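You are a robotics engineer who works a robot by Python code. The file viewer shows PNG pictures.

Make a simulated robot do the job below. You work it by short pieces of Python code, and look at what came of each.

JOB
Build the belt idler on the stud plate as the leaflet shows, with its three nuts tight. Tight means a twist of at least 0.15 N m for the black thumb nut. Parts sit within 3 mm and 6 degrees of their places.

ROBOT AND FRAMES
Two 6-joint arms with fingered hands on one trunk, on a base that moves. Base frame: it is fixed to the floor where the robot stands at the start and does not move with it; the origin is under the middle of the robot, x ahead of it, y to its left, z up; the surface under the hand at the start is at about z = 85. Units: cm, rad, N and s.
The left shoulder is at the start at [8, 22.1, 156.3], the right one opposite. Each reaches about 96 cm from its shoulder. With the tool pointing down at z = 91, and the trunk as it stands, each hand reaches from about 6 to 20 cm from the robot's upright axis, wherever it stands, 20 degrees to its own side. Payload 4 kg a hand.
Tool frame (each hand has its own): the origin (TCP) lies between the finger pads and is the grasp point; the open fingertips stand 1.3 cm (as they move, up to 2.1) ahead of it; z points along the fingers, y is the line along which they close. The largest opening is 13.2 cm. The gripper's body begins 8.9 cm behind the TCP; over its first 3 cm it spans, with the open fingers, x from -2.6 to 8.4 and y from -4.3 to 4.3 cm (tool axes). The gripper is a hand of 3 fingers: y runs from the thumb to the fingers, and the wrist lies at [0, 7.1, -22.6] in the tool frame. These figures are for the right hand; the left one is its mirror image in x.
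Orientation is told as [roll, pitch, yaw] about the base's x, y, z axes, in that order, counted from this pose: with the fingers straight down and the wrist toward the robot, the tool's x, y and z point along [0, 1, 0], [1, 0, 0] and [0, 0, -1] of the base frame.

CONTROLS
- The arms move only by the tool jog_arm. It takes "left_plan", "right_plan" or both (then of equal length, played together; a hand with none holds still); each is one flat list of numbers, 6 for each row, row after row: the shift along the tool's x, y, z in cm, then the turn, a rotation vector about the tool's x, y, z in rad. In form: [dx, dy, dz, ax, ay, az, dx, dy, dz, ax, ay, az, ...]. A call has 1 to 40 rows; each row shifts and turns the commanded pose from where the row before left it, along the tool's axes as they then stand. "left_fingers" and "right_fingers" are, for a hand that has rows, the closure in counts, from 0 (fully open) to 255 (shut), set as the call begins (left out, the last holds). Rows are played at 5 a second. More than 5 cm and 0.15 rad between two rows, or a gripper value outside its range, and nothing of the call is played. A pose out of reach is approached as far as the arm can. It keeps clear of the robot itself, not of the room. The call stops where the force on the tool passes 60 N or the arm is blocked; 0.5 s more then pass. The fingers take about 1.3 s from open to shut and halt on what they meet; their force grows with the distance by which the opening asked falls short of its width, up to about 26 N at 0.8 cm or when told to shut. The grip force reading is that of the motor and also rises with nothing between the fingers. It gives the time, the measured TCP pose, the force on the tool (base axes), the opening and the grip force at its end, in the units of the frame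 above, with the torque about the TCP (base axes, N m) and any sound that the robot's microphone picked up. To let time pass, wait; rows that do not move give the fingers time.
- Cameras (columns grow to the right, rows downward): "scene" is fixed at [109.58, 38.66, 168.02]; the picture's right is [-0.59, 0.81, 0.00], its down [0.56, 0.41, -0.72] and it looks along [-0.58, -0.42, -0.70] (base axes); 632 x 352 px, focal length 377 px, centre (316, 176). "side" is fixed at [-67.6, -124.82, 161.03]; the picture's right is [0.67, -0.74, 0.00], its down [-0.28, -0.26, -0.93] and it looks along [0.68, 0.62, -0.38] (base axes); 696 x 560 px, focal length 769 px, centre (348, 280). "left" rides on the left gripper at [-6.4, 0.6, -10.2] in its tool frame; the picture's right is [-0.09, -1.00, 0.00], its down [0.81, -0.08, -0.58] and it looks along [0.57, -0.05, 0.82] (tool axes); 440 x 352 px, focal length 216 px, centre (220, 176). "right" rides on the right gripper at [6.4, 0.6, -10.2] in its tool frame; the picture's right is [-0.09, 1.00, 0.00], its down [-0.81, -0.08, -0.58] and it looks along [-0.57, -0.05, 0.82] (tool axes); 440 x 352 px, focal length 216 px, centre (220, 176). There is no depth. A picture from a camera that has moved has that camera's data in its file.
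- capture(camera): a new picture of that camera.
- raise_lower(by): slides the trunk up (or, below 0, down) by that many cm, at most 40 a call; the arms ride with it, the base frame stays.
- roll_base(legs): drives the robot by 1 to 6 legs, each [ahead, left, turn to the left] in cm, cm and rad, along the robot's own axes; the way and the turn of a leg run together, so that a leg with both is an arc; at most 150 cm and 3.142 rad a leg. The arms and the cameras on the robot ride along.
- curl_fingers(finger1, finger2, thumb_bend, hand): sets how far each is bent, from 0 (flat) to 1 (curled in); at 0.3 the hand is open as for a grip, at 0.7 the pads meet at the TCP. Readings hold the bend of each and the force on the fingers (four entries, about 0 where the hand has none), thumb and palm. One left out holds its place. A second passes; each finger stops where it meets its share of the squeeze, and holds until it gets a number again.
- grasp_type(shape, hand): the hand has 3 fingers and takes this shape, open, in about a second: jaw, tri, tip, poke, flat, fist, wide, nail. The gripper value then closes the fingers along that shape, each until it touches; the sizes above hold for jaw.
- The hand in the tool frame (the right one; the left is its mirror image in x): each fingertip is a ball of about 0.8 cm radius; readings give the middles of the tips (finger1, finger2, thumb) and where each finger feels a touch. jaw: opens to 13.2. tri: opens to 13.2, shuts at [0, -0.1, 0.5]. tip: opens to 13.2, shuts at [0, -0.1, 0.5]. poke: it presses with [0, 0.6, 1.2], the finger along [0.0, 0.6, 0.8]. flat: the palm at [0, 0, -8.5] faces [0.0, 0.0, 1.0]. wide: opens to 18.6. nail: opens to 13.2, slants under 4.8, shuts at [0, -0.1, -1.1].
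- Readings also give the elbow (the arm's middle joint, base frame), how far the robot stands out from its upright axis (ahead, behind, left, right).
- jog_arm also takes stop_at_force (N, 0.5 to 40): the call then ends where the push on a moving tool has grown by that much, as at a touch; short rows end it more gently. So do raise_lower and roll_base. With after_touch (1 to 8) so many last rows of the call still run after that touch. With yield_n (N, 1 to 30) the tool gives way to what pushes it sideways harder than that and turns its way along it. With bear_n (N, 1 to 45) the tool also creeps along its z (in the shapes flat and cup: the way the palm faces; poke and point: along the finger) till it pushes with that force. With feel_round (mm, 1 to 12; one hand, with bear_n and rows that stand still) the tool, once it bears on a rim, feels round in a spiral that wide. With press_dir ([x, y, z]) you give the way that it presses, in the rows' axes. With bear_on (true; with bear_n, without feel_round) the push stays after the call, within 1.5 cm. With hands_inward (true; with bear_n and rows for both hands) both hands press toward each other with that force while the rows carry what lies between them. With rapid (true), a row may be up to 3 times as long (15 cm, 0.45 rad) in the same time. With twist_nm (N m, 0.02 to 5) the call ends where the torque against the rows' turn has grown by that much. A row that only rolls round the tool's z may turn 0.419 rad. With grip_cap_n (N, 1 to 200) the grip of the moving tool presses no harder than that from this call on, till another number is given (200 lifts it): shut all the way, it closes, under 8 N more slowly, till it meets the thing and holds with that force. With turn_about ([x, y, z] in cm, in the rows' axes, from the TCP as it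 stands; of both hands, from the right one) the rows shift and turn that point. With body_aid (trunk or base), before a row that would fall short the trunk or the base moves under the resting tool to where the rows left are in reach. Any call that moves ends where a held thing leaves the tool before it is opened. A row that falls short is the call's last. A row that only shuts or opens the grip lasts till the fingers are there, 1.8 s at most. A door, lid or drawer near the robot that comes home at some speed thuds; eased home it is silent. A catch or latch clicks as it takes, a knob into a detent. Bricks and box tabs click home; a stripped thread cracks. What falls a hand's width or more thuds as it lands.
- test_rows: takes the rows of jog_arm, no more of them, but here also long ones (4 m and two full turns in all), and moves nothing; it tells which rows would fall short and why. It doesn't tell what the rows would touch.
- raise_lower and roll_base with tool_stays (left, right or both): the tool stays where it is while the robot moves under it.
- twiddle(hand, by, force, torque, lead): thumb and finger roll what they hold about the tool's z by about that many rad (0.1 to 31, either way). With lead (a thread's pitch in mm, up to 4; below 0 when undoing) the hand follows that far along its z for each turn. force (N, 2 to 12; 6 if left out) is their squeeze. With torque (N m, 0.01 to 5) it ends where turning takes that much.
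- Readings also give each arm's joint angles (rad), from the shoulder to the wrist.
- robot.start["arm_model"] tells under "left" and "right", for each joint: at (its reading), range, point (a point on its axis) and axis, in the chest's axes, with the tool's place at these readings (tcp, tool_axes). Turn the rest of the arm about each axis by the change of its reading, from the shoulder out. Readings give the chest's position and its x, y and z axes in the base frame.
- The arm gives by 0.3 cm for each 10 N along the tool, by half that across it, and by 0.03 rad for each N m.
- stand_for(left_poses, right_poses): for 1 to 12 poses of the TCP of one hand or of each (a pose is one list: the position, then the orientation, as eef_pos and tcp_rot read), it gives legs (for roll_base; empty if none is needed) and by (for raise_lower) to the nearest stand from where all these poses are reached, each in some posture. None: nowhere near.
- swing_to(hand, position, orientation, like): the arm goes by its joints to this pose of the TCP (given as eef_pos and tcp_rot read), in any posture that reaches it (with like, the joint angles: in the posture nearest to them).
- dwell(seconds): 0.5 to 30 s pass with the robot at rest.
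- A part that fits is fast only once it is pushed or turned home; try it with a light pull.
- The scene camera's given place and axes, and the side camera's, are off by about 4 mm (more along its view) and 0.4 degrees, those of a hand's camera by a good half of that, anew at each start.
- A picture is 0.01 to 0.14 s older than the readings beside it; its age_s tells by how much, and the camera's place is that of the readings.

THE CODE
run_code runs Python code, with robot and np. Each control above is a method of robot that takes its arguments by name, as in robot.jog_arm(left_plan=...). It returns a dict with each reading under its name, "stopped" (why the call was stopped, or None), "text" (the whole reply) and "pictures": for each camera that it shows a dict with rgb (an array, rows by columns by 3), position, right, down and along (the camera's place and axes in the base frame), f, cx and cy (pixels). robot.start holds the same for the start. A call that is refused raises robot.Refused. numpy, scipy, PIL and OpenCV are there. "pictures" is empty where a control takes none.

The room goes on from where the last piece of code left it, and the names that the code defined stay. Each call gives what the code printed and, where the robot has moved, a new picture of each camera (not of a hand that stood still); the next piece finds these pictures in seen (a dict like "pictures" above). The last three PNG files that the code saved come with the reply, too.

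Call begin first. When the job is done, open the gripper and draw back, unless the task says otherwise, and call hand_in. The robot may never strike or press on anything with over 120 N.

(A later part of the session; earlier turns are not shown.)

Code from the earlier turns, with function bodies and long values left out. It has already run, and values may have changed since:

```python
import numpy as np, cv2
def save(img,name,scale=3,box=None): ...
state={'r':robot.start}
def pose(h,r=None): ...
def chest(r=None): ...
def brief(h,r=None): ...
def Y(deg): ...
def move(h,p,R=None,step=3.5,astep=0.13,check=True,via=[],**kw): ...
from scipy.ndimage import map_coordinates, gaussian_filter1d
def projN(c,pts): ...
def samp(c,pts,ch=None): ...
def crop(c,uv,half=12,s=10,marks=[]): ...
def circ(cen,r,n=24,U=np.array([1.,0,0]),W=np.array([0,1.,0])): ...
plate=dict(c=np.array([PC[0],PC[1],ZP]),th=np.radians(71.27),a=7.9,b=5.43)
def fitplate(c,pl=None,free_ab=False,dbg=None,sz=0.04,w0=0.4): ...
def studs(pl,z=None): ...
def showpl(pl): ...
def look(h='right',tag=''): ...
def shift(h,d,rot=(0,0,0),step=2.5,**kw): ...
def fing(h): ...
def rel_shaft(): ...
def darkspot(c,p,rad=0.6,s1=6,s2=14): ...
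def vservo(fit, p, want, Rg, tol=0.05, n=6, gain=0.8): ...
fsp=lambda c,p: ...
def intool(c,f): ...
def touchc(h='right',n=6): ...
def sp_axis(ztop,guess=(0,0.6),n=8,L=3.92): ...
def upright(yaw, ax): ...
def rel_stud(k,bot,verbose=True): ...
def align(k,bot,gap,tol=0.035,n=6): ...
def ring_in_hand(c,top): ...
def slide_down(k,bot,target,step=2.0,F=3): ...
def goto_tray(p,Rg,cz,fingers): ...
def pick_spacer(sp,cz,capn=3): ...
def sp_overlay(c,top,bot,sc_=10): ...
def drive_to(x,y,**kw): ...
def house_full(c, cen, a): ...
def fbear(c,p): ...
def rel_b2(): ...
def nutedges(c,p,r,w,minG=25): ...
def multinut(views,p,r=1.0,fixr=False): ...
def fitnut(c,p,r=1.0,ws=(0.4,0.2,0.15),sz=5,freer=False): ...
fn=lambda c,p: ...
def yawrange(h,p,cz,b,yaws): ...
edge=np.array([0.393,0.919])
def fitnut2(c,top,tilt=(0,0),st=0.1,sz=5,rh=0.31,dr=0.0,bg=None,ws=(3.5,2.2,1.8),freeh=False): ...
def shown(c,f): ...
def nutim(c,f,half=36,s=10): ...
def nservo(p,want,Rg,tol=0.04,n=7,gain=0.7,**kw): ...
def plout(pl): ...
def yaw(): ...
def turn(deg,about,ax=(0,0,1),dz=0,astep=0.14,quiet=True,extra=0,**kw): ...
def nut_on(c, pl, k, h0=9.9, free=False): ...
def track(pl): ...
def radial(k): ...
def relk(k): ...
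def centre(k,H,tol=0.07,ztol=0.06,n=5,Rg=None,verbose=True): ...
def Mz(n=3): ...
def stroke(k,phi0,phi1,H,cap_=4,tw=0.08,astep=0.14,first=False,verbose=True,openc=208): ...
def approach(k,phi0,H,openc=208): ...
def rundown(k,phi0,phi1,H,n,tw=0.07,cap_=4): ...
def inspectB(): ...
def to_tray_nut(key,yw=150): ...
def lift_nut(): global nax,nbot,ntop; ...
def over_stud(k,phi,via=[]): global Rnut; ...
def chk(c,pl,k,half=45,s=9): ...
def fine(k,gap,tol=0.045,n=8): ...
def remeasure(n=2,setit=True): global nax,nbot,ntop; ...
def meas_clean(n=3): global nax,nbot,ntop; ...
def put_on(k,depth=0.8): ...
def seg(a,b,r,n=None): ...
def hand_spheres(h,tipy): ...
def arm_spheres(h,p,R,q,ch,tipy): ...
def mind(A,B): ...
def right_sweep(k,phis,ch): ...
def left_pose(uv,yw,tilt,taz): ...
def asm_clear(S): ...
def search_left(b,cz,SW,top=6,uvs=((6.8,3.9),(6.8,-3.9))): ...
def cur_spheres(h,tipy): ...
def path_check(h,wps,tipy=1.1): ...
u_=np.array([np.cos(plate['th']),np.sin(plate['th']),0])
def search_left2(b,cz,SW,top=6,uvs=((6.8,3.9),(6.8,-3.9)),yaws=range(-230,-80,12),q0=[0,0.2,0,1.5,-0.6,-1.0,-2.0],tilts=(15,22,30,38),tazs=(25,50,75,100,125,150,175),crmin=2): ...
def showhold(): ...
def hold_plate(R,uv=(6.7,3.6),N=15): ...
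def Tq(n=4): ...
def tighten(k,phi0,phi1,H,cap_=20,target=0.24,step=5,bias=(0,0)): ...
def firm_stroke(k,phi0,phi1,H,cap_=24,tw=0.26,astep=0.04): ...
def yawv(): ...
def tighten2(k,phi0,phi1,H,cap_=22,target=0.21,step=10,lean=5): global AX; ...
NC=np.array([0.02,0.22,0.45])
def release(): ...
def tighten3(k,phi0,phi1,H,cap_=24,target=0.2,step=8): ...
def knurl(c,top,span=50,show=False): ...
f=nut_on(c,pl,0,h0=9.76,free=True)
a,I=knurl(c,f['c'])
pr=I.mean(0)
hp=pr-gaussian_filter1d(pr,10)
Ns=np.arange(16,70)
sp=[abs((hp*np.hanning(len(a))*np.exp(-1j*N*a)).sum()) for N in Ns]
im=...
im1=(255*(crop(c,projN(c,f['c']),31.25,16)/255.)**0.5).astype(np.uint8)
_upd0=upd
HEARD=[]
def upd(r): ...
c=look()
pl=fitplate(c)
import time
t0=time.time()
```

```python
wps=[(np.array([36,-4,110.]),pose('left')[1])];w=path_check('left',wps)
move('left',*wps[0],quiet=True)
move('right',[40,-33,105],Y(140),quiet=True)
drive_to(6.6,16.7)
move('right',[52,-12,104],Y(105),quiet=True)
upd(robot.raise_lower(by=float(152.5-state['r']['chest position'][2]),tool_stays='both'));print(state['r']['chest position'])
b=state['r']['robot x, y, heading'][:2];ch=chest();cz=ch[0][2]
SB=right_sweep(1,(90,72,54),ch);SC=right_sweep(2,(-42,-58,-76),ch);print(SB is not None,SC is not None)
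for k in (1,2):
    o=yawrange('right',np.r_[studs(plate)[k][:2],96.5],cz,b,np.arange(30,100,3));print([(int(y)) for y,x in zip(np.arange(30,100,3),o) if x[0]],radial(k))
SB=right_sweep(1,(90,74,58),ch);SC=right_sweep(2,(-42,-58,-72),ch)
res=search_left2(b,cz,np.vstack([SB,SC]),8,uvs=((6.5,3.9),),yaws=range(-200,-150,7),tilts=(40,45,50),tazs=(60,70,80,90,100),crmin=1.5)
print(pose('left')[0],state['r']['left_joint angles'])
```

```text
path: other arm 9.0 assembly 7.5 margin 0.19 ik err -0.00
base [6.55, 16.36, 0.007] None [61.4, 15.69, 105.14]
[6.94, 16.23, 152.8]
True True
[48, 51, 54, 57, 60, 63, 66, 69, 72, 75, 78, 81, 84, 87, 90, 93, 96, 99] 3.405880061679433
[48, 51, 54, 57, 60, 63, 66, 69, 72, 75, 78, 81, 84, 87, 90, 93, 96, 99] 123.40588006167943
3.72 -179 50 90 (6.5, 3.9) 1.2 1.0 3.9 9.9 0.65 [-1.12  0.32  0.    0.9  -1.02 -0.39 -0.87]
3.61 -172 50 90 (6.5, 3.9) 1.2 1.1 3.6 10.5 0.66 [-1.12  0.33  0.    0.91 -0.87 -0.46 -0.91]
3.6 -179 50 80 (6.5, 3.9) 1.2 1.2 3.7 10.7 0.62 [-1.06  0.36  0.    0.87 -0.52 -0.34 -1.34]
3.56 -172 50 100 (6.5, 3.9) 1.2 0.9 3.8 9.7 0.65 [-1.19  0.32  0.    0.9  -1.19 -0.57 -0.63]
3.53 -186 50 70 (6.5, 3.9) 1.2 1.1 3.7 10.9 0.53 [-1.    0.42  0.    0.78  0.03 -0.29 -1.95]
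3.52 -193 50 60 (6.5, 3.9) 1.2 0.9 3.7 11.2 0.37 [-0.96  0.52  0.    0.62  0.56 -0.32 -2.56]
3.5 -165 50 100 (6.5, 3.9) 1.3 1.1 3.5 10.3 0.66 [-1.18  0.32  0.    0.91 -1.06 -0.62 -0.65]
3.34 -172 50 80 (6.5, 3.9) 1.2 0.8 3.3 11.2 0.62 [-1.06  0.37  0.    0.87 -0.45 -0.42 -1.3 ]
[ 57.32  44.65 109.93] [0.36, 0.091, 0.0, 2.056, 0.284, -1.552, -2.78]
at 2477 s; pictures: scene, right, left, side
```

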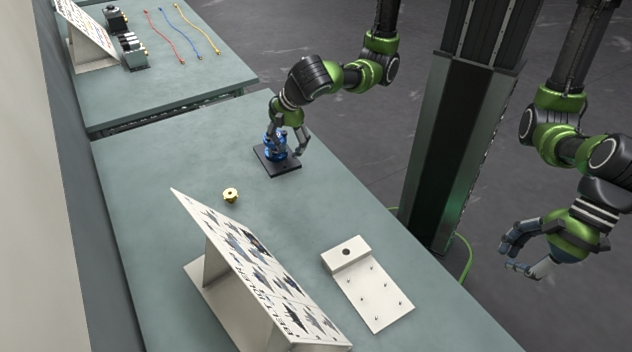

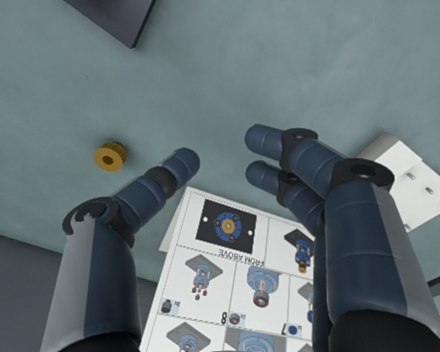

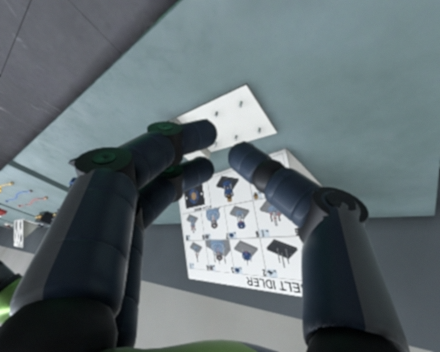

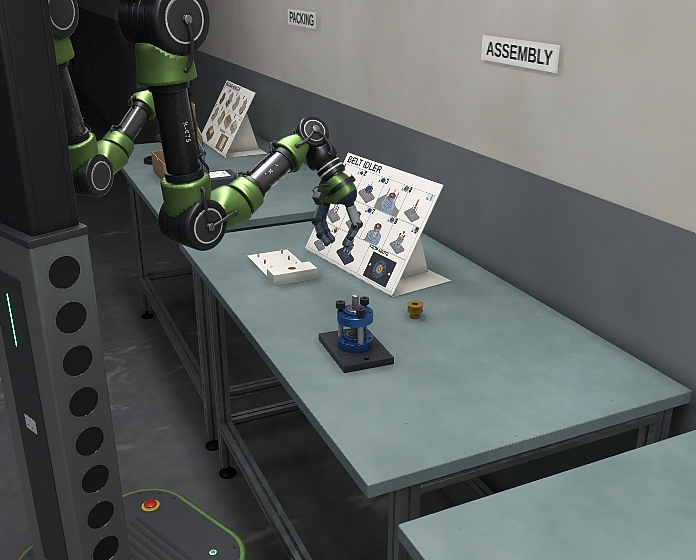

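```python
Sk=studs(plate)[1];Rg=Y(radial(1)+88)
move('right',np.r_[Sk[:2],103],Rg,quiet=True)
c=look();pl=fitplate(c,w0=0.6);print(showpl(pl));track(pl)
u_=np.array([np.cos(plate['th']),np.sin(plate['th']),0])
pLh,RLh=left_pose((6.5,3.9),-172,48,92)
wps=[(np.array([52,18,104.]),left_pose((6.5,3.9),-160,45,110)[1]),(pLh+[0,12,8],RLh),(pLh+[0,3,3.5],RLh)]
print(pLh);w=path_check('left',wps)
if w[0]>2 and w[1]>1 and w[2]>0.05 and w[3]>-0.1:
    move('left',*wps[-1],via=wps[:-1],stop_at_force=None) if False else move('left',*wps[-1],via=wps[:-1],step=2.5)
    fing('left');showhold()
```

```text
c=[41.35, -27.273, 86.534] th=63.45 a=7.945 b=5.460 n=[44, 36, 31, 31] res=0.007
[ 42.   -20.02  88.56]
path: other arm 7.2 assembly 4.2 margin 0.27 ik err -0.00
t=2486.4 left pos [ 41.95 -17.15  92.18] rot [0.837, -0.079, -3.031] F [0.1, 0.3, -0.6] M [0.05, -0.01, 0.01] w 0.7 gf 0.0 stopped: None
  tips [[-1.16, 1.11, 0.51], [1.16, 1.06, 0.45], [-0.01, -1.36, 0.4]] ff [0.1, 0.0, 0.0, 0.0, 0.1, 0.1] touch None
at 2486 s; pictures: scene, right, left, side, a.png
```

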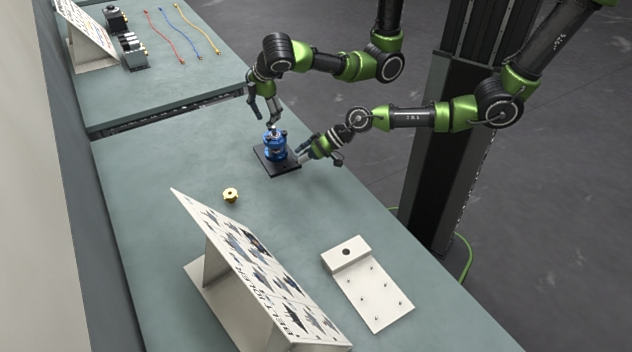

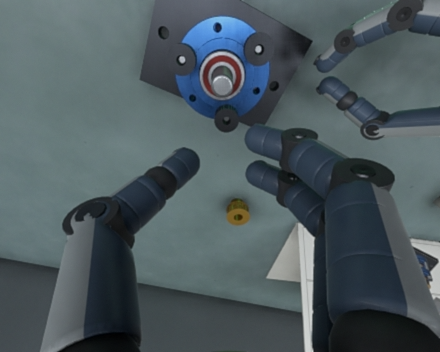

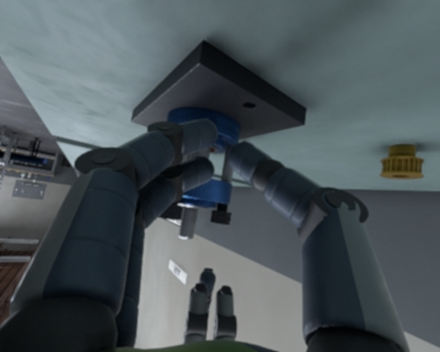

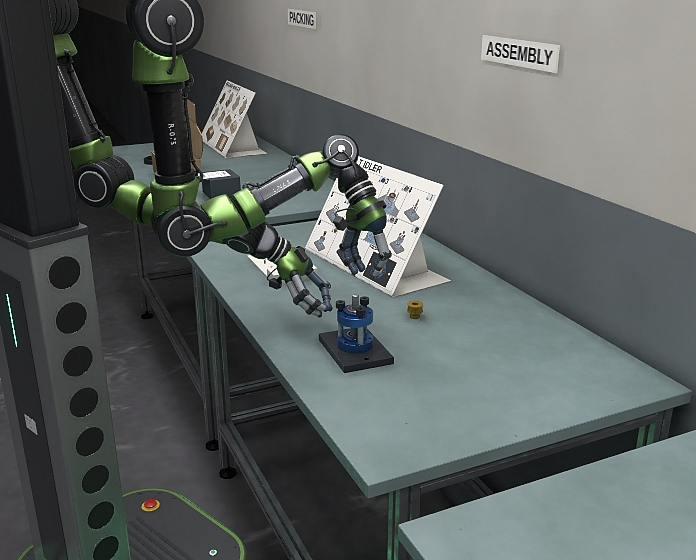

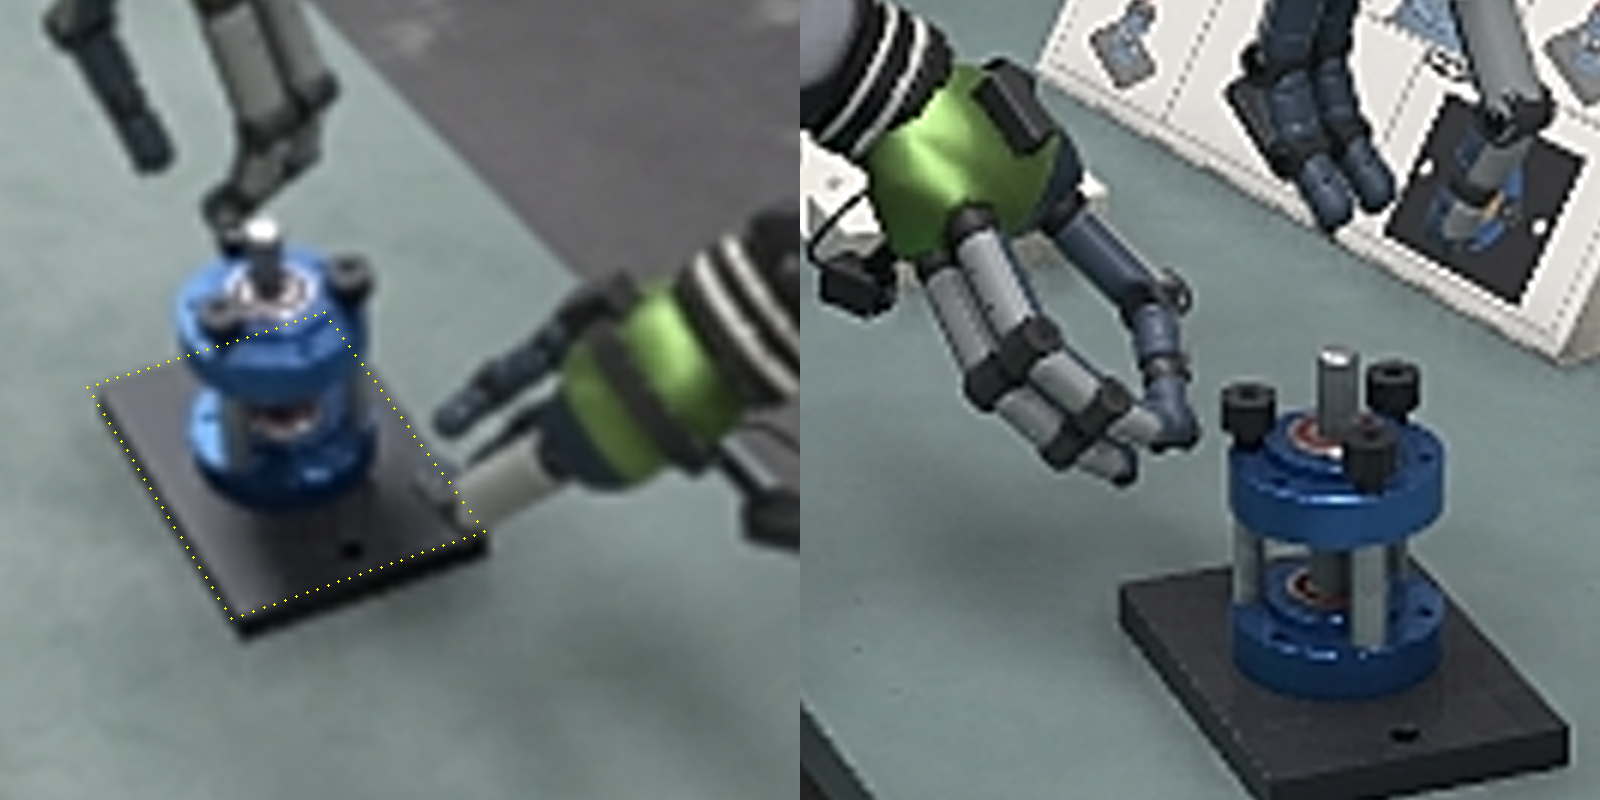

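```python
Lpul=robot.capture(camera='left')['pictures']['left'];Lpul=dict(Lpul)
hold_plate(RLh,uv=(6.5,3.9),N=15)
approach(1,88,10.1,openc=204)
print('arms apart',round(mind(cur_spheres('left',1.1),cur_spheres('right',1.8)),1))
best,c=tighten3(1,88,50,10.03,cap_=17,step=12,target=0.21)
showhold();print(HEARD)
```

```text
asm clear 1.31 target [ 42.   -19.99  88.63]
t=2491.0 left pos [ 42.16 -20.05  88.62] rot [0.837, -0.08, -3.042] F [-1.1, 0.0, 1.4] M [0.03, 0.01, -0.02] w 0.72 gf 0.0 stopped: stopped in row 10 (left hand): the force on the tool changed by as much as was asked; the commanded pose now lies on the row's line, as far along as the tool got
  tips [[-1.16, 1.11, 0.51], [1.16, 1.06, 0.45], [-0.01, -1.36, 0.4]] ff [1.0, 0.0, 0.1, 0.0, 0.0, 0.0] touch [[-1.6, 1.01, 1.49], None, None]
t=2493.5 left pos [ 42.13 -20.1   88.6 ] rot [0.844, -0.084, -3.041] F [-0.2, 4.3, 13.6] M [0.06, 0.16, -0.01] w 0.69 gf 0.1 stopped: None
  tips [[-1.23, 0.95, 0.42], [1.16, 1.06, 0.45], [-0.01, -1.36, 0.4]] ff [13.4, 0.0, 0.0, 0.0, 0.0, 0.1] touch [[-1.59, 0.84, 1.43], None, None]
['chest position: [6.75, 16.03, 152.73]', 'chest axes: [[1.0, 0.0052, -0.0006], [-0.0052, 1.0, 0.0001], [0.0006, -0.0001, 1.0]]'] [-1.66, 3.25, 14.14]
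  touch u,v,z 6.21 3.36 0.02
approach e [ 0.04 -0.01] h 10.09 yaw 91.4
arms apart 6.1
e=[-0.05  0.02] h=10.05 nut=9.75 th=63.38 w=[1.09, 1.13, 1.13, 1.08] ff=[5.1, 5.5, 0.1, 0.0, 10.4, 0.1]
   turned 12.1 T=0.044 F=[-0.2 -2.7  0.7] w=1.08 ff=[9.6, 7.8, 17.6] tz=[0.39, 0.4, 0.41] Lz=15.5 None 
   turned 23.8 T=0.012 F=[ 2.3 -0.8  0. ] w=1.09 ff=[9.8, 9.1, 15.9] tz=[0.37, 0.47, 0.37] Lz=15.85 None 
   turned 36.0 T=0.048 F=[-0.7 -2.3  0. ] w=1.08 ff=[9.4, 7.0, 16.6] tz=[0.42, 0.39, 0.46] Lz=16.2 None 
   plate c=[41.285, -27.228, 86.578] th=63.29 a=7.945 b=5.460 n=[26, 30, 20, 12] res=0.008
[]
at 2518 s; pictures: scene, right, left, side, a.png
```

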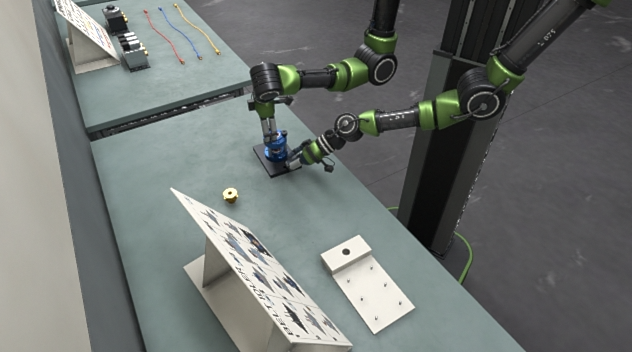

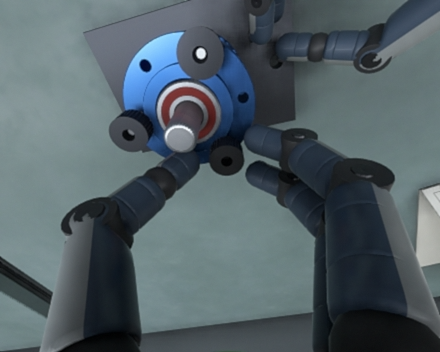

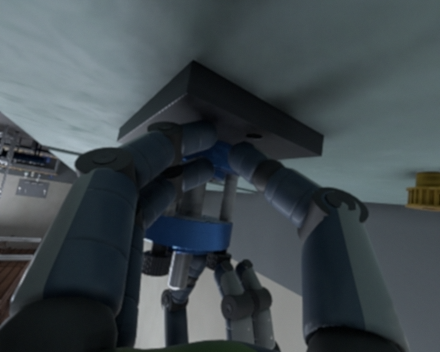

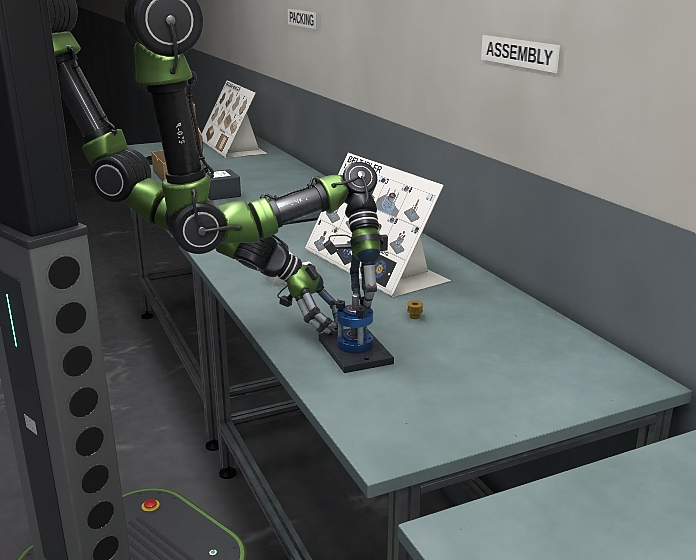

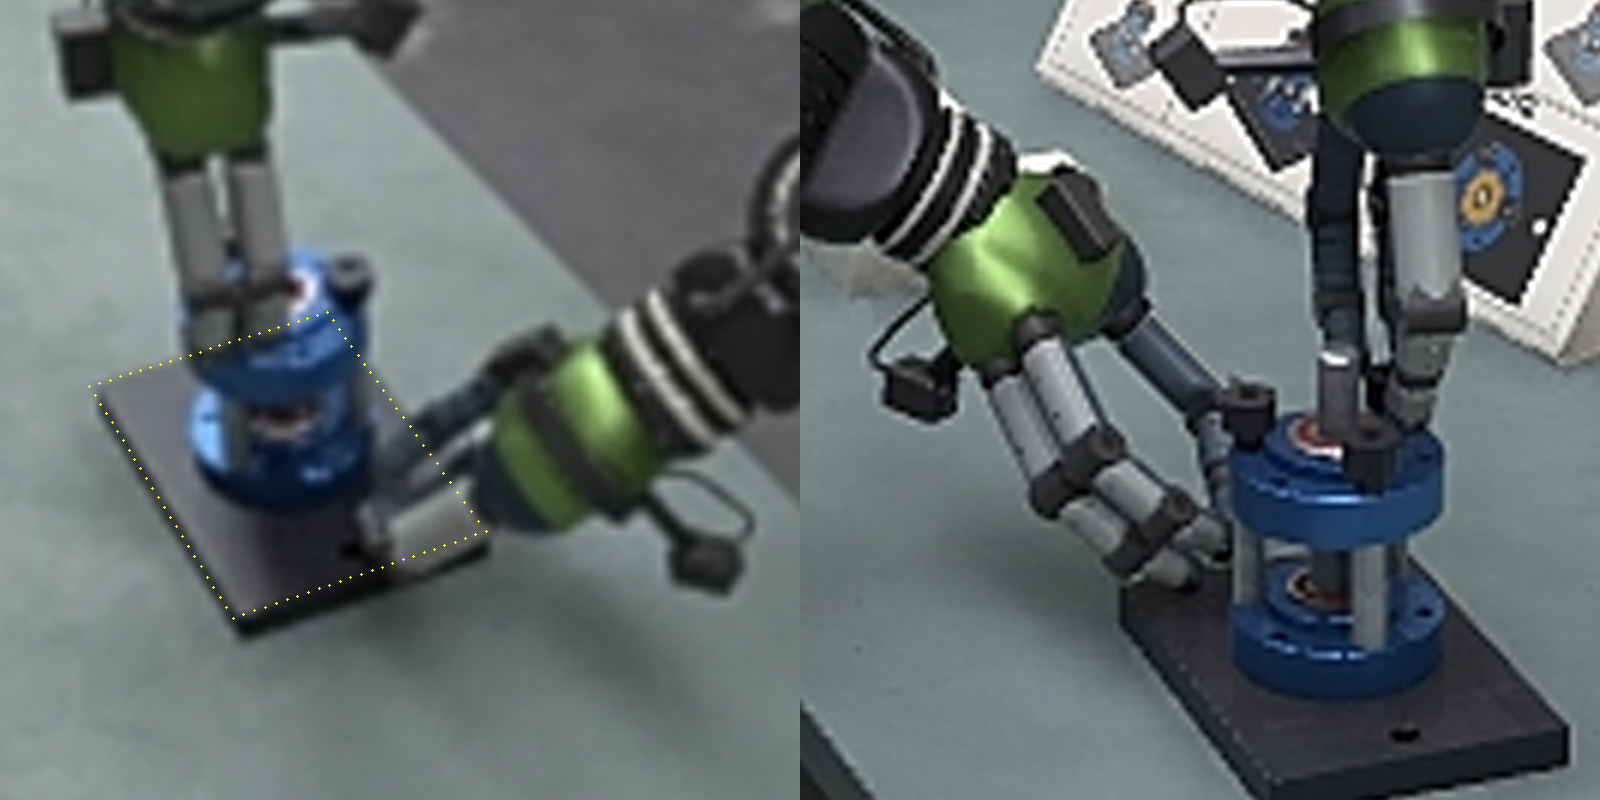

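```python
for i in range(6):
    best,c=tighten3(1,90,47,10.02,cap_=17 if best<0.1 else 24,step=14,target=0.2)
    if best>=0.2: break
print(HEARD)
```

```text
e=[-0.01  0.04] h=10.00 nut=9.80 th=63.31 w=[1.17, 1.12, 1.15, 1.15] ff=[8.7, 8.5, 0.0, 0.0, 15.3, 0.0]
   turned 13.8 T=0.067 F=[-0.3 -3.   0.2] w=1.14 ff=[10.0, 8.0, 16.8] tz=[0.49, 0.46, 0.43] Lz=15.42 None 
   turned 28.1 T=0.062 F=[-1.3 -2.3  0.1] w=1.16 ff=[11.9, 8.1, 16.6] tz=[0.56, 0.35, 0.33] Lz=14.06 None 
   turned 42.0 T=0.088 F=[-2.5  0.8  0.1] w=1.2 ff=[12.7, 7.0, 16.2] tz=[0.31, 0.4, 0.44] Lz=15.07 None 
   plate c=[41.215, -27.169, 86.482] th=63.45 a=7.945 b=5.460 n=[30, 20, 23, 15] res=0.007
e=[-0.03 -0.04] h=9.96 nut=9.75 th=63.23 w=[1.11, 1.09, 1.1, 1.07] ff=[6.1, 9.4, 0.0, 0.1, 14.0, 0.0]
   turned 13.7 T=0.065 F=[-2.2  1.3 -2.2] w=1.07 ff=[13.1, 8.2, 14.9] tz=[0.49, 0.47, 0.18] Lz=15.19 None 
   turned 27.8 T=0.087 F=[-1.5 -0.8 -2.5] w=1.07 ff=[11.5, 7.3, 16.2] tz=[0.42, 0.48, 0.34] Lz=14.03 None 
   turned 41.4 T=0.108 F=[ 1.6  1.3 -2.5] w=1.03 ff=[12.6, 8.7, 14.5] tz=[0.37, 0.49, 0.35] Lz=13.83 None 
   plate c=[41.141, -27.246, 86.562] th=63.36 a=7.945 b=5.460 n=[29, 22, 27, 15] res=0.006
e=[ 0.05 -0.02] h=9.98 nut=9.70 th=63.19 w=[1.26, 1.21, 1.12, 1.13, 1.12] ff=[11.8, 12.9, 0.0, 0.0, 22.9, 0.1]
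   turned 13.9 T=0.113 F=[-3.2 -1.9  0.1] w=1.11 ff=[18.5, 12.1, 22.8] tz=[0.4, 0.53, 0.33] Lz=14.75 None 
   turned 27.5 T=0.141 F=[-1.8 -1.9  0.1] w=1.13 ff=[19.0, 13.6, 23.5] tz=[0.58, 0.53, 0.31] Lz=14.17 None 
   turned 41.7 T=0.180 F=[-1.  -1.2  0. ] w=1.13 ff=[20.1, 14.4, 23.4] tz=[0.49, 0.45, 0.32] Lz=14.59 None 
   plate c=[41.205, -27.23, 86.563] th=63.38 a=7.945 b=5.460 n=[28, 22, 30, 13] res=0.006
e=[0.01 0.01] h=9.98 nut=9.68 th=63.13 w=[1.43, 1.33, 1.31, 1.26, 1.26] ff=[11.8, 12.6, 0.0, 0.1, 20.1, 0.0]
   turned 13.6 T=0.188 F=[-1.2 -1.4 -0.2] w=1.27 ff=[19.0, 11.5, 21.9] tz=[0.39, 0.38, 0.35] Lz=15.32 None 
   turned 27.7 T=0.216 F=[-0.7 -1.6 -0. ] w=1.28 ff=[18.5, 10.1, 24.0] tz=[0.41, 0.41, 0.31] Lz=15.91 None 
   held 0.195
   plate c=[41.295, -27.206, 86.559] th=63.11 a=7.945 b=5.460 n=[33, 31, 0, 7] res=0.011
[]
at 2615 s; pictures: scene, right, side
```

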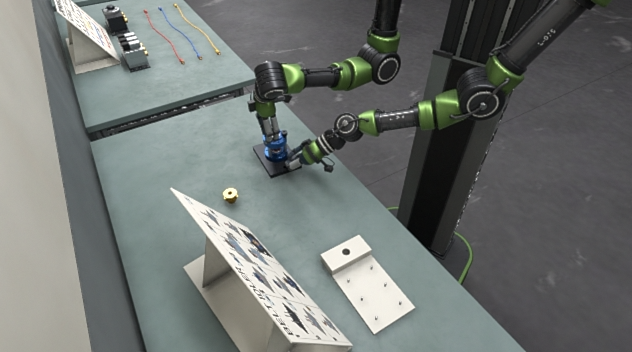

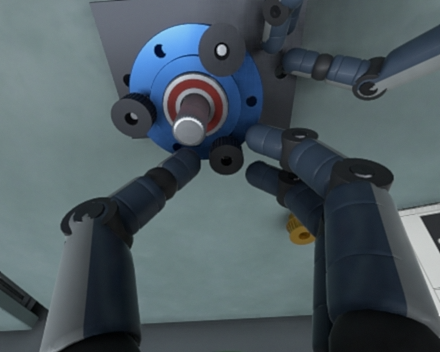

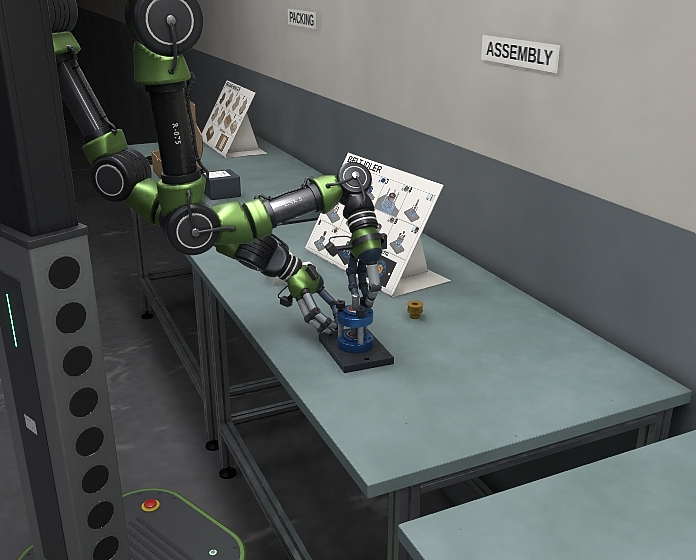

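```python
best,c=tighten3(1,90,47,10.02,cap_=26,step=14,target=0.23)
shift('right',[0,0,3.8],step=0.7,quiet=True,stop_at_force=4)
Sk=studs(plate)[2];Rg=Y(radial(2)-44)
wps=[(np.r_[pose('right')[0][:2],101.5],pose('right')[1]),(np.r_[Sk[:2],101.5],Rg),(np.r_[Sk[:2],96.6],Rg),(np.r_[Sk[:2],96.6],Y(radial(2)-73))]
w=path_check('right',wps,tipy=2.1);print(HEARD)
```

```text
e=[ 0.01 -0.02] h=10.01 nut=9.73 th=63.21 w=[0.89] ff=[2.3, 1.6, 0.0, 0.0, 4.3, 0.0]
   plate c=[41.211, -27.225, 86.58] th=63.26 a=7.945 b=5.460 n=[13, 33, 28, 17] res=0.010
path: other arm 3.1 assembly -1.2 margin 0.09 ik err -0.00
[]
at 2624 s; pictures: scene, right, side
```

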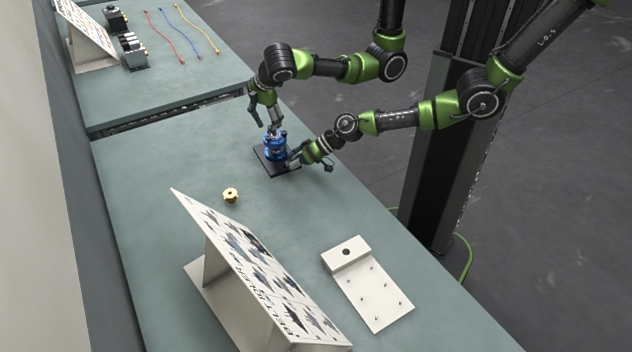

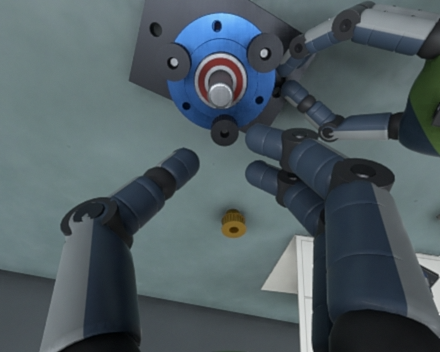

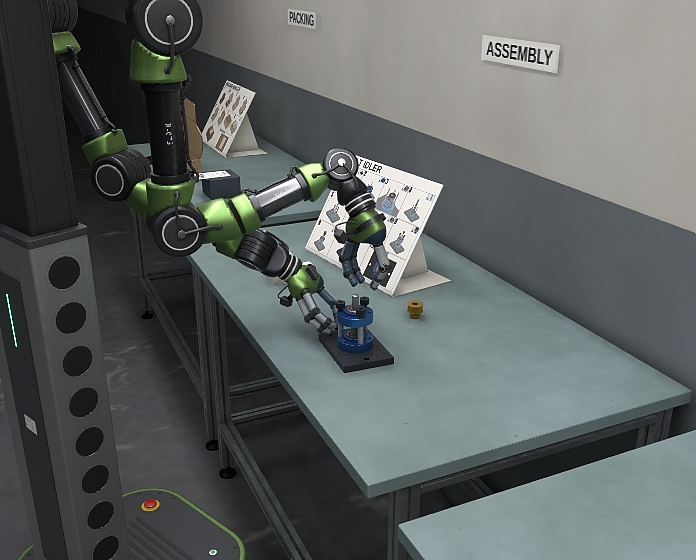

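```python
move('right',*wps[1],via=wps[:1],quiet=True)
approach(2,-44,10.15,openc=204)
print('arms apart',round(mind(cur_spheres('left',1.1),cur_spheres('right',1.8)),1))
best=0
for i in range(4):
    b1,c=tighten3(2,-42,-74,10.06,cap_=17 if best<0.1 else 24,step=16,target=0.21);best=max(best,b1)
    if best>=0.21: break
showhold();print(HEARD)
```

```text
approach e [-0.06  0.02] h 10.2 yaw 79.4
arms apart 3.6
e=[0.03 0.01] h=10.10 nut=9.80 th=63.46 w=[1.08, 1.17, 1.17, 1.27] ff=[6.6, 5.6, 0.0, 0.0, 11.0, 0.1]
   turned 15.8 T=0.048 F=[0.8 0.  0.1] w=1.19 ff=[9.1, 8.0, 14.5] tz=[0.57, 0.52, 0.34] Lz=13.37 None 
   turned 31.9 T=0.081 F=[-2.5  1.2  0. ] w=1.2 ff=[11.2, 6.8, 15.3] tz=[0.45, 0.52, 0.29] Lz=14.7 None 
   plate c=[41.27, -27.242, 86.511] th=63.35 a=7.945 b=5.460 n=[16, 32, 35, 3] res=0.005
e=[-0.01  0.01] h=10.10 nut=9.73 th=63.29 w=[1.25, 1.21, 1.12, 1.19] ff=[6.7, 5.4, 0.0, 0.0, 10.6, 0.0]
   turned 15.7 T=0.080 F=[-0.8  1.9  0.7] w=1.23 ff=[13.8, 9.2, 14.3] tz=[0.53, 0.39, 0.3] Lz=14.61 None 
   turned 31.8 T=0.094 F=[-2.3  1.2 -0. ] w=1.22 ff=[13.8, 7.5, 15.5] tz=[0.48, 0.44, 0.31] Lz=15.35 None 
   plate c=[41.186, -27.164, 86.594] th=63.40 a=7.945 b=5.460 n=[15, 30, 66, 3] res=0.005
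e=[-0.05 -0.01] h=10.10 nut=9.77 th=63.32 w=[1.41, 1.4, 1.39, 1.38] ff=[6.4, 4.6, 0.0, 0.0, 8.7, 0.0]
   turned 15.5 T=0.120 F=[-0.6 -1.3 -0.1] w=1.35 ff=[11.4, 5.6, 15.7] tz=[0.57, 0.43, 0.26] Lz=14.32 None 
   turned 31.6 T=0.121 F=[-0.8 -1.6  0.1] w=1.35 ff=[11.7, 5.7, 16.3] tz=[0.45, 0.41, 0.31] Lz=15.35 None 
   plate c=[41.252, -27.114, 86.561] th=63.34 a=7.945 b=5.460 n=[16, 32, 68, 2] res=0.005
e=[-0.05  0.01] h=10.08 nut=9.78 th=63.28 w=[1.23, 1.19, 1.16, 1.16, 1.18] ff=[11.4, 9.3, 0.0, 0.0, 19.2, 0.0]
   turned 15.9 T=0.124 F=[-2.4  1.1 -0.1] w=1.19 ff=[16.0, 12.8, 21.0] tz=[0.52, 0.47, 0.23] Lz=16.92 None 
   turned 31.9 T=0.182 F=[-3.   2.2 -0.1] w=1.18 ff=[19.2, 13.9, 21.1] tz=[0.64, 0.6, 0.32] Lz=14.82 None 
   plate c=[41.254, -27.15, 86.561] th=63.34 a=7.945 b=5.460 n=[19, 30, 29, 3] res=0.005
[]
at 2701 s; pictures: scene, right, side, a.png
```

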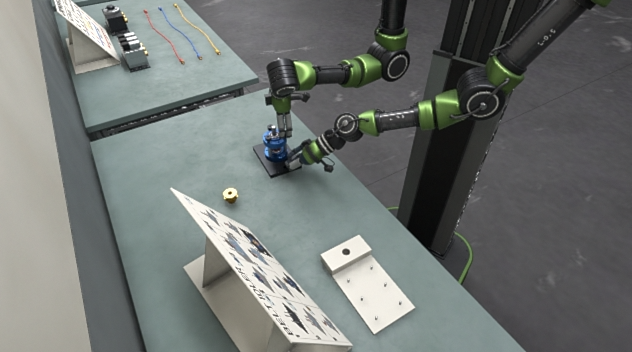

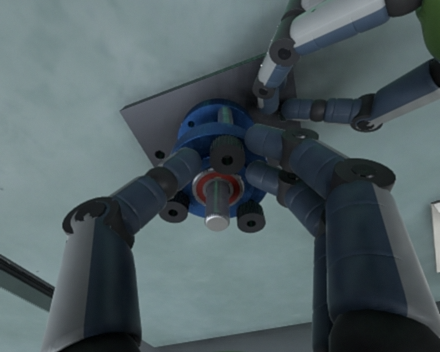

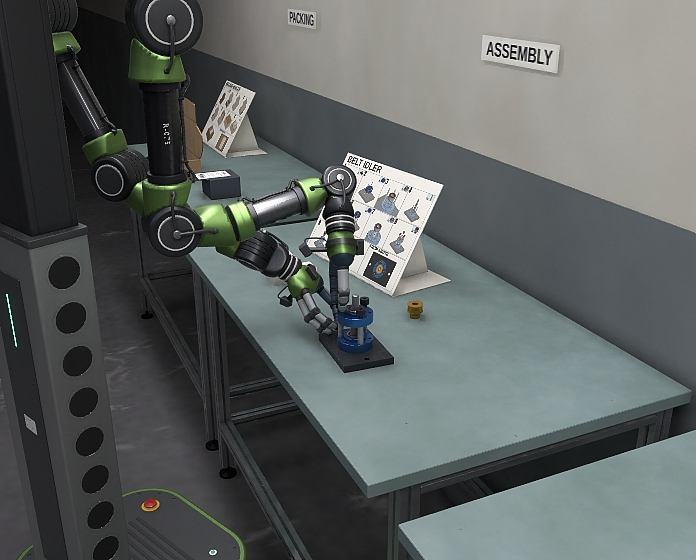

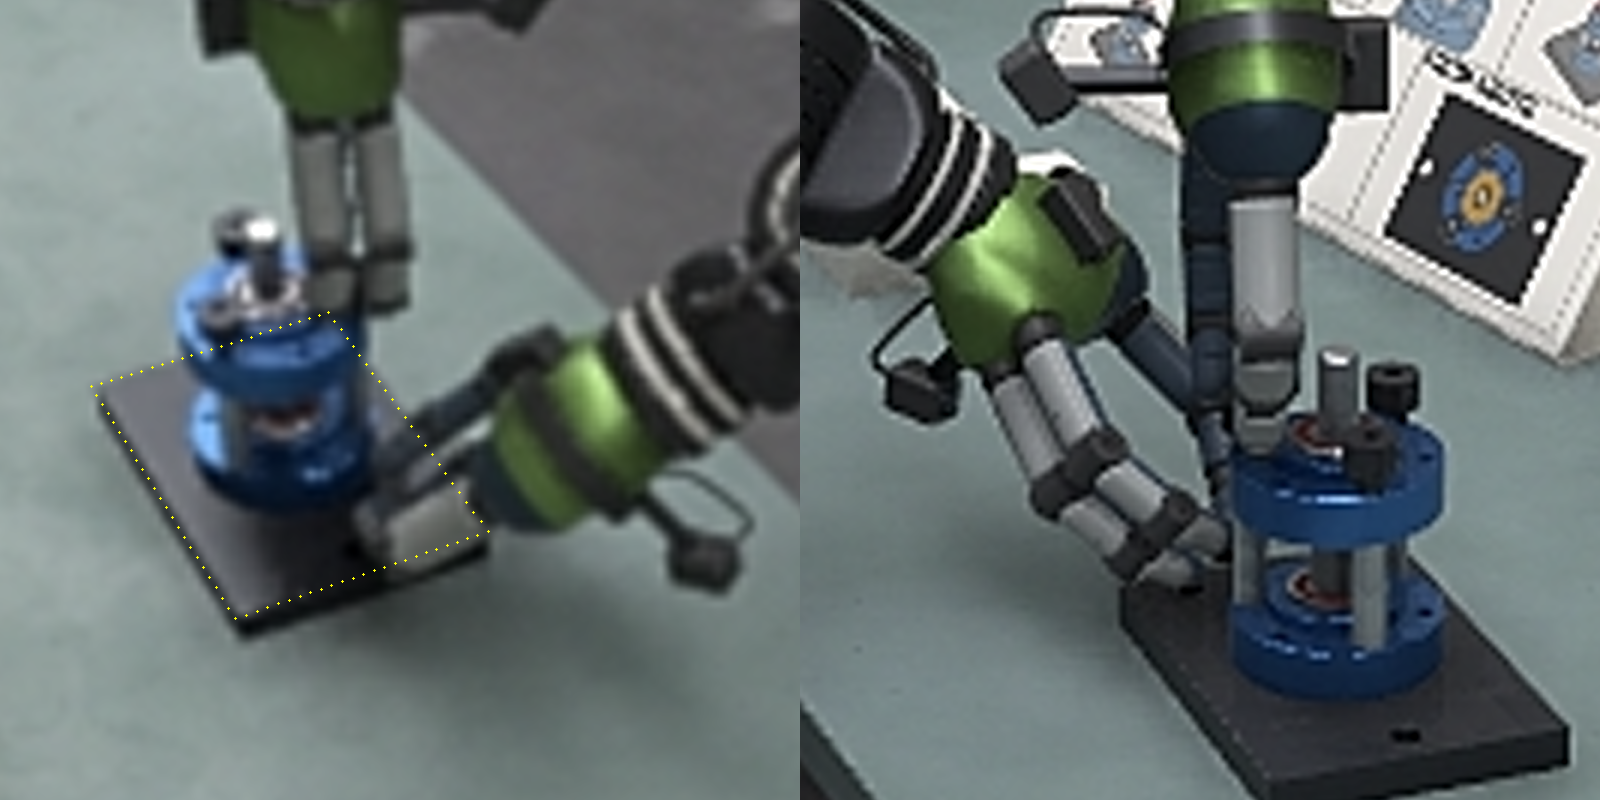

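```python
for i in range(4):
    b1,c=tighten3(2,-42,-74,10.04,cap_=26,step=10.7,target=0.215)
    if b1>=0.215: break
print(HEARD);fing('left')
```

```text
e=[0.02 0.01] h=10.07 nut=9.79 th=63.33 w=[1.34, 1.2, 1.3, 1.23, 1.24] ff=[12.1, 15.2, 0.0, 0.0, 24.2, 0.1]
   turned 10.3 T=0.132 F=[-2.1  0.7 -0. ] w=1.23 ff=[22.9, 16.9, 24.0] tz=[0.72, 0.53, 0.38] Lz=14.73 None 
   turned 20.9 T=0.184 F=[-2.5  0.5  0.1] w=1.23 ff=[23.5, 16.9, 24.7] tz=[0.72, 0.48, 0.26] Lz=14.45 None 
   turned 31.7 T=0.227 F=[-2.2  2.2 -0.2] w=1.2 ff=[25.0, 17.4, 23.8] tz=[0.65, 0.54, 0.24] Lz=14.24 None 
   held 0.209
   plate c=[41.114, -27.146, 86.526] th=63.40 a=7.945 b=5.460 n=[13, 31, 70, 0] res=0.004
[]
  tips [[-1.2, 1.09, 0.48], [1.16, 1.06, 0.45], [-0.01, -1.36, 0.4]] ff [20.8, 0.0, 0.1, 0.0, 0.0, 0.0] touch [[-1.64, 1.01, 1.34], None, None]
at 2725 s; pictures: scene, side
```

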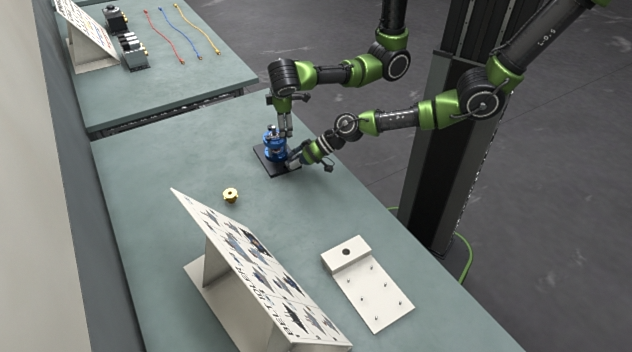

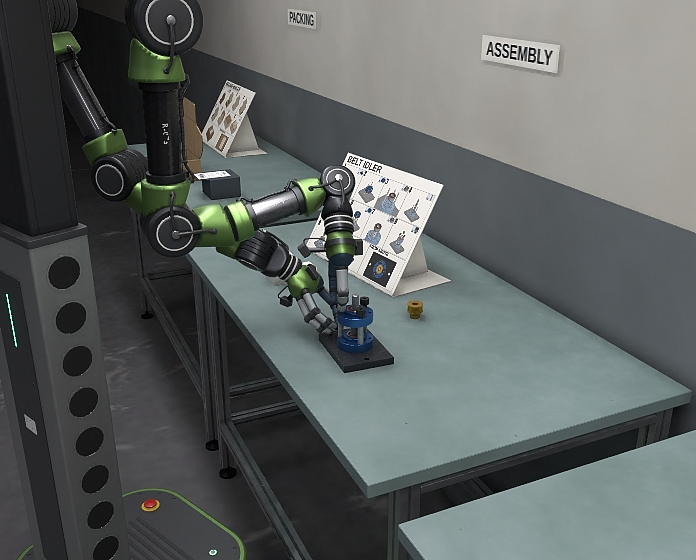

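```python
for i in range(2):
    b1,c=tighten3(2,-42,-74,10.04,cap_=26,step=10.7,target=0.215)
    if b1>0.19: break
shift('right',[0,0,3.8],step=0.7,quiet=True,stop_at_force=4)
Sk=studs(plate)[1];Rg=Y(radial(1)+88)
move('right',np.r_[Sk[:2],101.5],Rg,via=[(np.r_[pose('right')[0][:2],101.5],pose('right')[1])],quiet=True)
approach(1,88,10.1,openc=204)
for i in range(3):
    b1,c=tighten3(1,90,47,10.02,cap_=26,step=14,target=0.225)
    if b1>0.21: break
print(HEARD)
```

```text
e=[ 0.05 -0.01] h=10.02 nut=9.76 th=63.40 w=[0.66] ff=[1.8, 1.5, 0.0, 0.0, 6.2, 0.0]
   careful release
  tips [[1.21, 1.98, 0.62], [-1.13, 1.82, 0.57], [0.01, -2.43, 0.41]] ff [0.1, 0.0, 0.0, 0.0, 2.9, 0.1] touch [None, None, [-0.52, -2.48, 1.36]]
   plate c=[41.144, -27.212, 86.552] th=63.39 a=7.945 b=5.460 n=[8, 52, 16, 8] res=0.010
e=[ 0.06 -0.02] h=10.03 nut=9.75 th=63.30 w=[1.24, 1.2, 1.24, 1.18, 1.23] ff=[13.6, 10.5, 0.0, 0.0, 26.1, 0.1]
   turned 10.5 T=0.094 F=[-8.3 -2.5 -0.1] w=1.26 ff=[18.9, 11.3, 23.9] tz=[0.85, 0.36, 0.3] Lz=15.57 None 
   turned 21.3 T=0.036 F=[-9.7 -3.  -1.9] w=1.05 ff=[14.4, 9.6, 20.6] tz=[0.71, 0.6, 0.05] Lz=13.46 None 
   turned 31.9 T=0.081 F=[-9.  -3.1 -2.3] w=1.0 ff=[19.0, 15.2, 20.6] tz=[0.5, 0.56, 0.06] Lz=16.12 None 
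   plate c=[41.181, -27.307, 86.52] th=60.80 a=7.945 b=5.460 n=[5, 33, 40, 0] res=0.082
right hand would fall short: row 1 (row 1: joint 5 at its end (1 is at the shoulder); short by 0.5 cm and 0.0 rad; another posture of the arm reaches the last pose; with body_aid the robot looks for a place from which the rows are in reach)
right fingertips at the last pose, as now bent (base frame): [[43.1, -25.1, 101.0], [45.5, -25.3, 101.0], [44.2, -29.3, 101.1]]
Traceback (most recent call last):
  File "code192", line 6, in <module>
    move('right',np.r_[Sk[:2],101.5],Rg,via=[(np.r_[pose('right')[0][:2],101.5],pose('right')[1])],quiet=True)
    ~~~~^^^^^^^^^^^^^^^^^^^^^^^^^^^^^^^^^^^^^^^^^^^^^^^^^^^^^^^^^^^^^^^^^^^^^^^^^^^^^^^^^^^^^^^^^^^^^^^^^^^^^^
  File "code9", line 10, in move
    if check and not ok(h,rows): raise Exception('short')
                                 ^^^^^^^^^^^^^^^^^^^^^^^^
Exception: short
at 2766 s; pictures: scene, right, side
```

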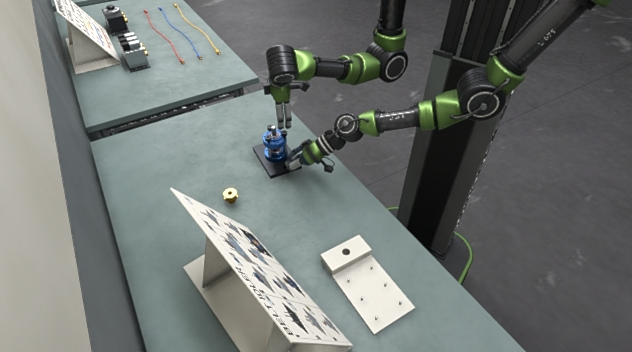

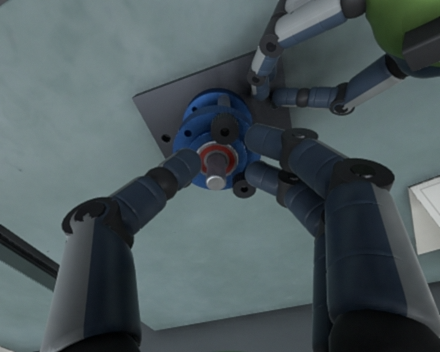

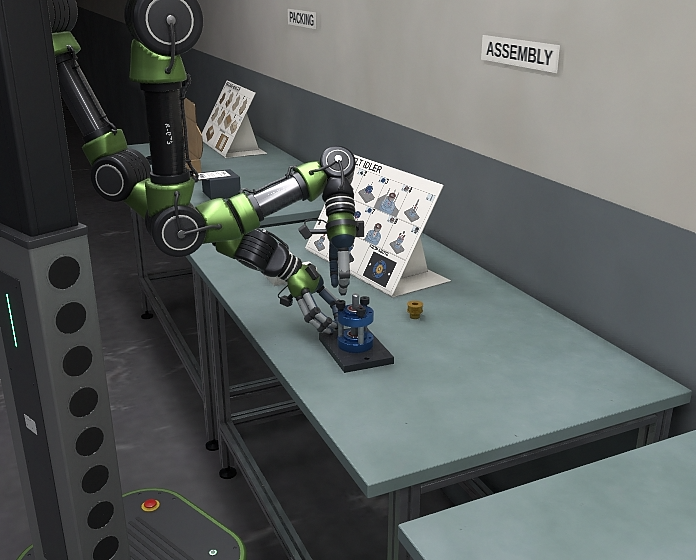

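```python
brief('right');brief('left');fing('left')
turn(-25,NC);shift('right',[0,0,1.0],quiet=True)
plate.update(th=np.radians(62.5))
c=look();pl=fitplate(c,w0=0.8);pl=fitplate(c,dict(pl,c=np.r_[pl['c'][:2],86.52]),w0=0.4);print(showpl(pl));track(pl)
for k in range(3):
    f=nut_on(c,pl,k,h0=9.75);print(k,round(f['h'],2),f['n'])
im=crop(c,(220,130),110,5,[(projN(c,plout(pl)),(255,255,0))]+[(projN(c,circ(np.r_[s_[:2],pl['c'][2]+9.75],1.0)),(255,0,0)) for s_ in studs(pl)])
save((255*(im/255.)**0.7).astype(np.uint8),'b.png',1);showhold()
L=robot.capture(camera='left')['pictures']['left'];save(L,'c.png',2.5)
```

```text
t=2766.3 right pos [ 39.68 -24.82 100.35] rot [-0.001, 0.003, 0.869] F [0.0, -0.6, -0.2] M [0.0, 0.01, 0.02] w 2.58 gf 0.0 stopped: None
t=2766.3 left pos [ 42.35 -20.11  88.74] rot [0.848, -0.082, -3.041] F [3.1, 3.2, 16.9] M [0.05, 0.13, -0.02] w 0.64 gf 0.0 stopped: None
  tips [[-1.16, 1.14, 0.56], [1.16, 1.06, 0.45], [-0.01, -1.36, 0.4]] ff [22.6, 0.1, 0.1, 0.0, 0.0, 0.0] touch [[-1.57, 1.0, 1.55], None, None]
c=[41.268, -27.166, 86.485] th=63.26 a=7.945 b=5.460 n=[13, 51, 32, 18] res=0.015
0 9.74 (21, 30)
1 9.74 (53, 30)
2 9.76 (19, 23)
at 2769 s; pictures: scene, right, side, b.png, a.png, c.png
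```

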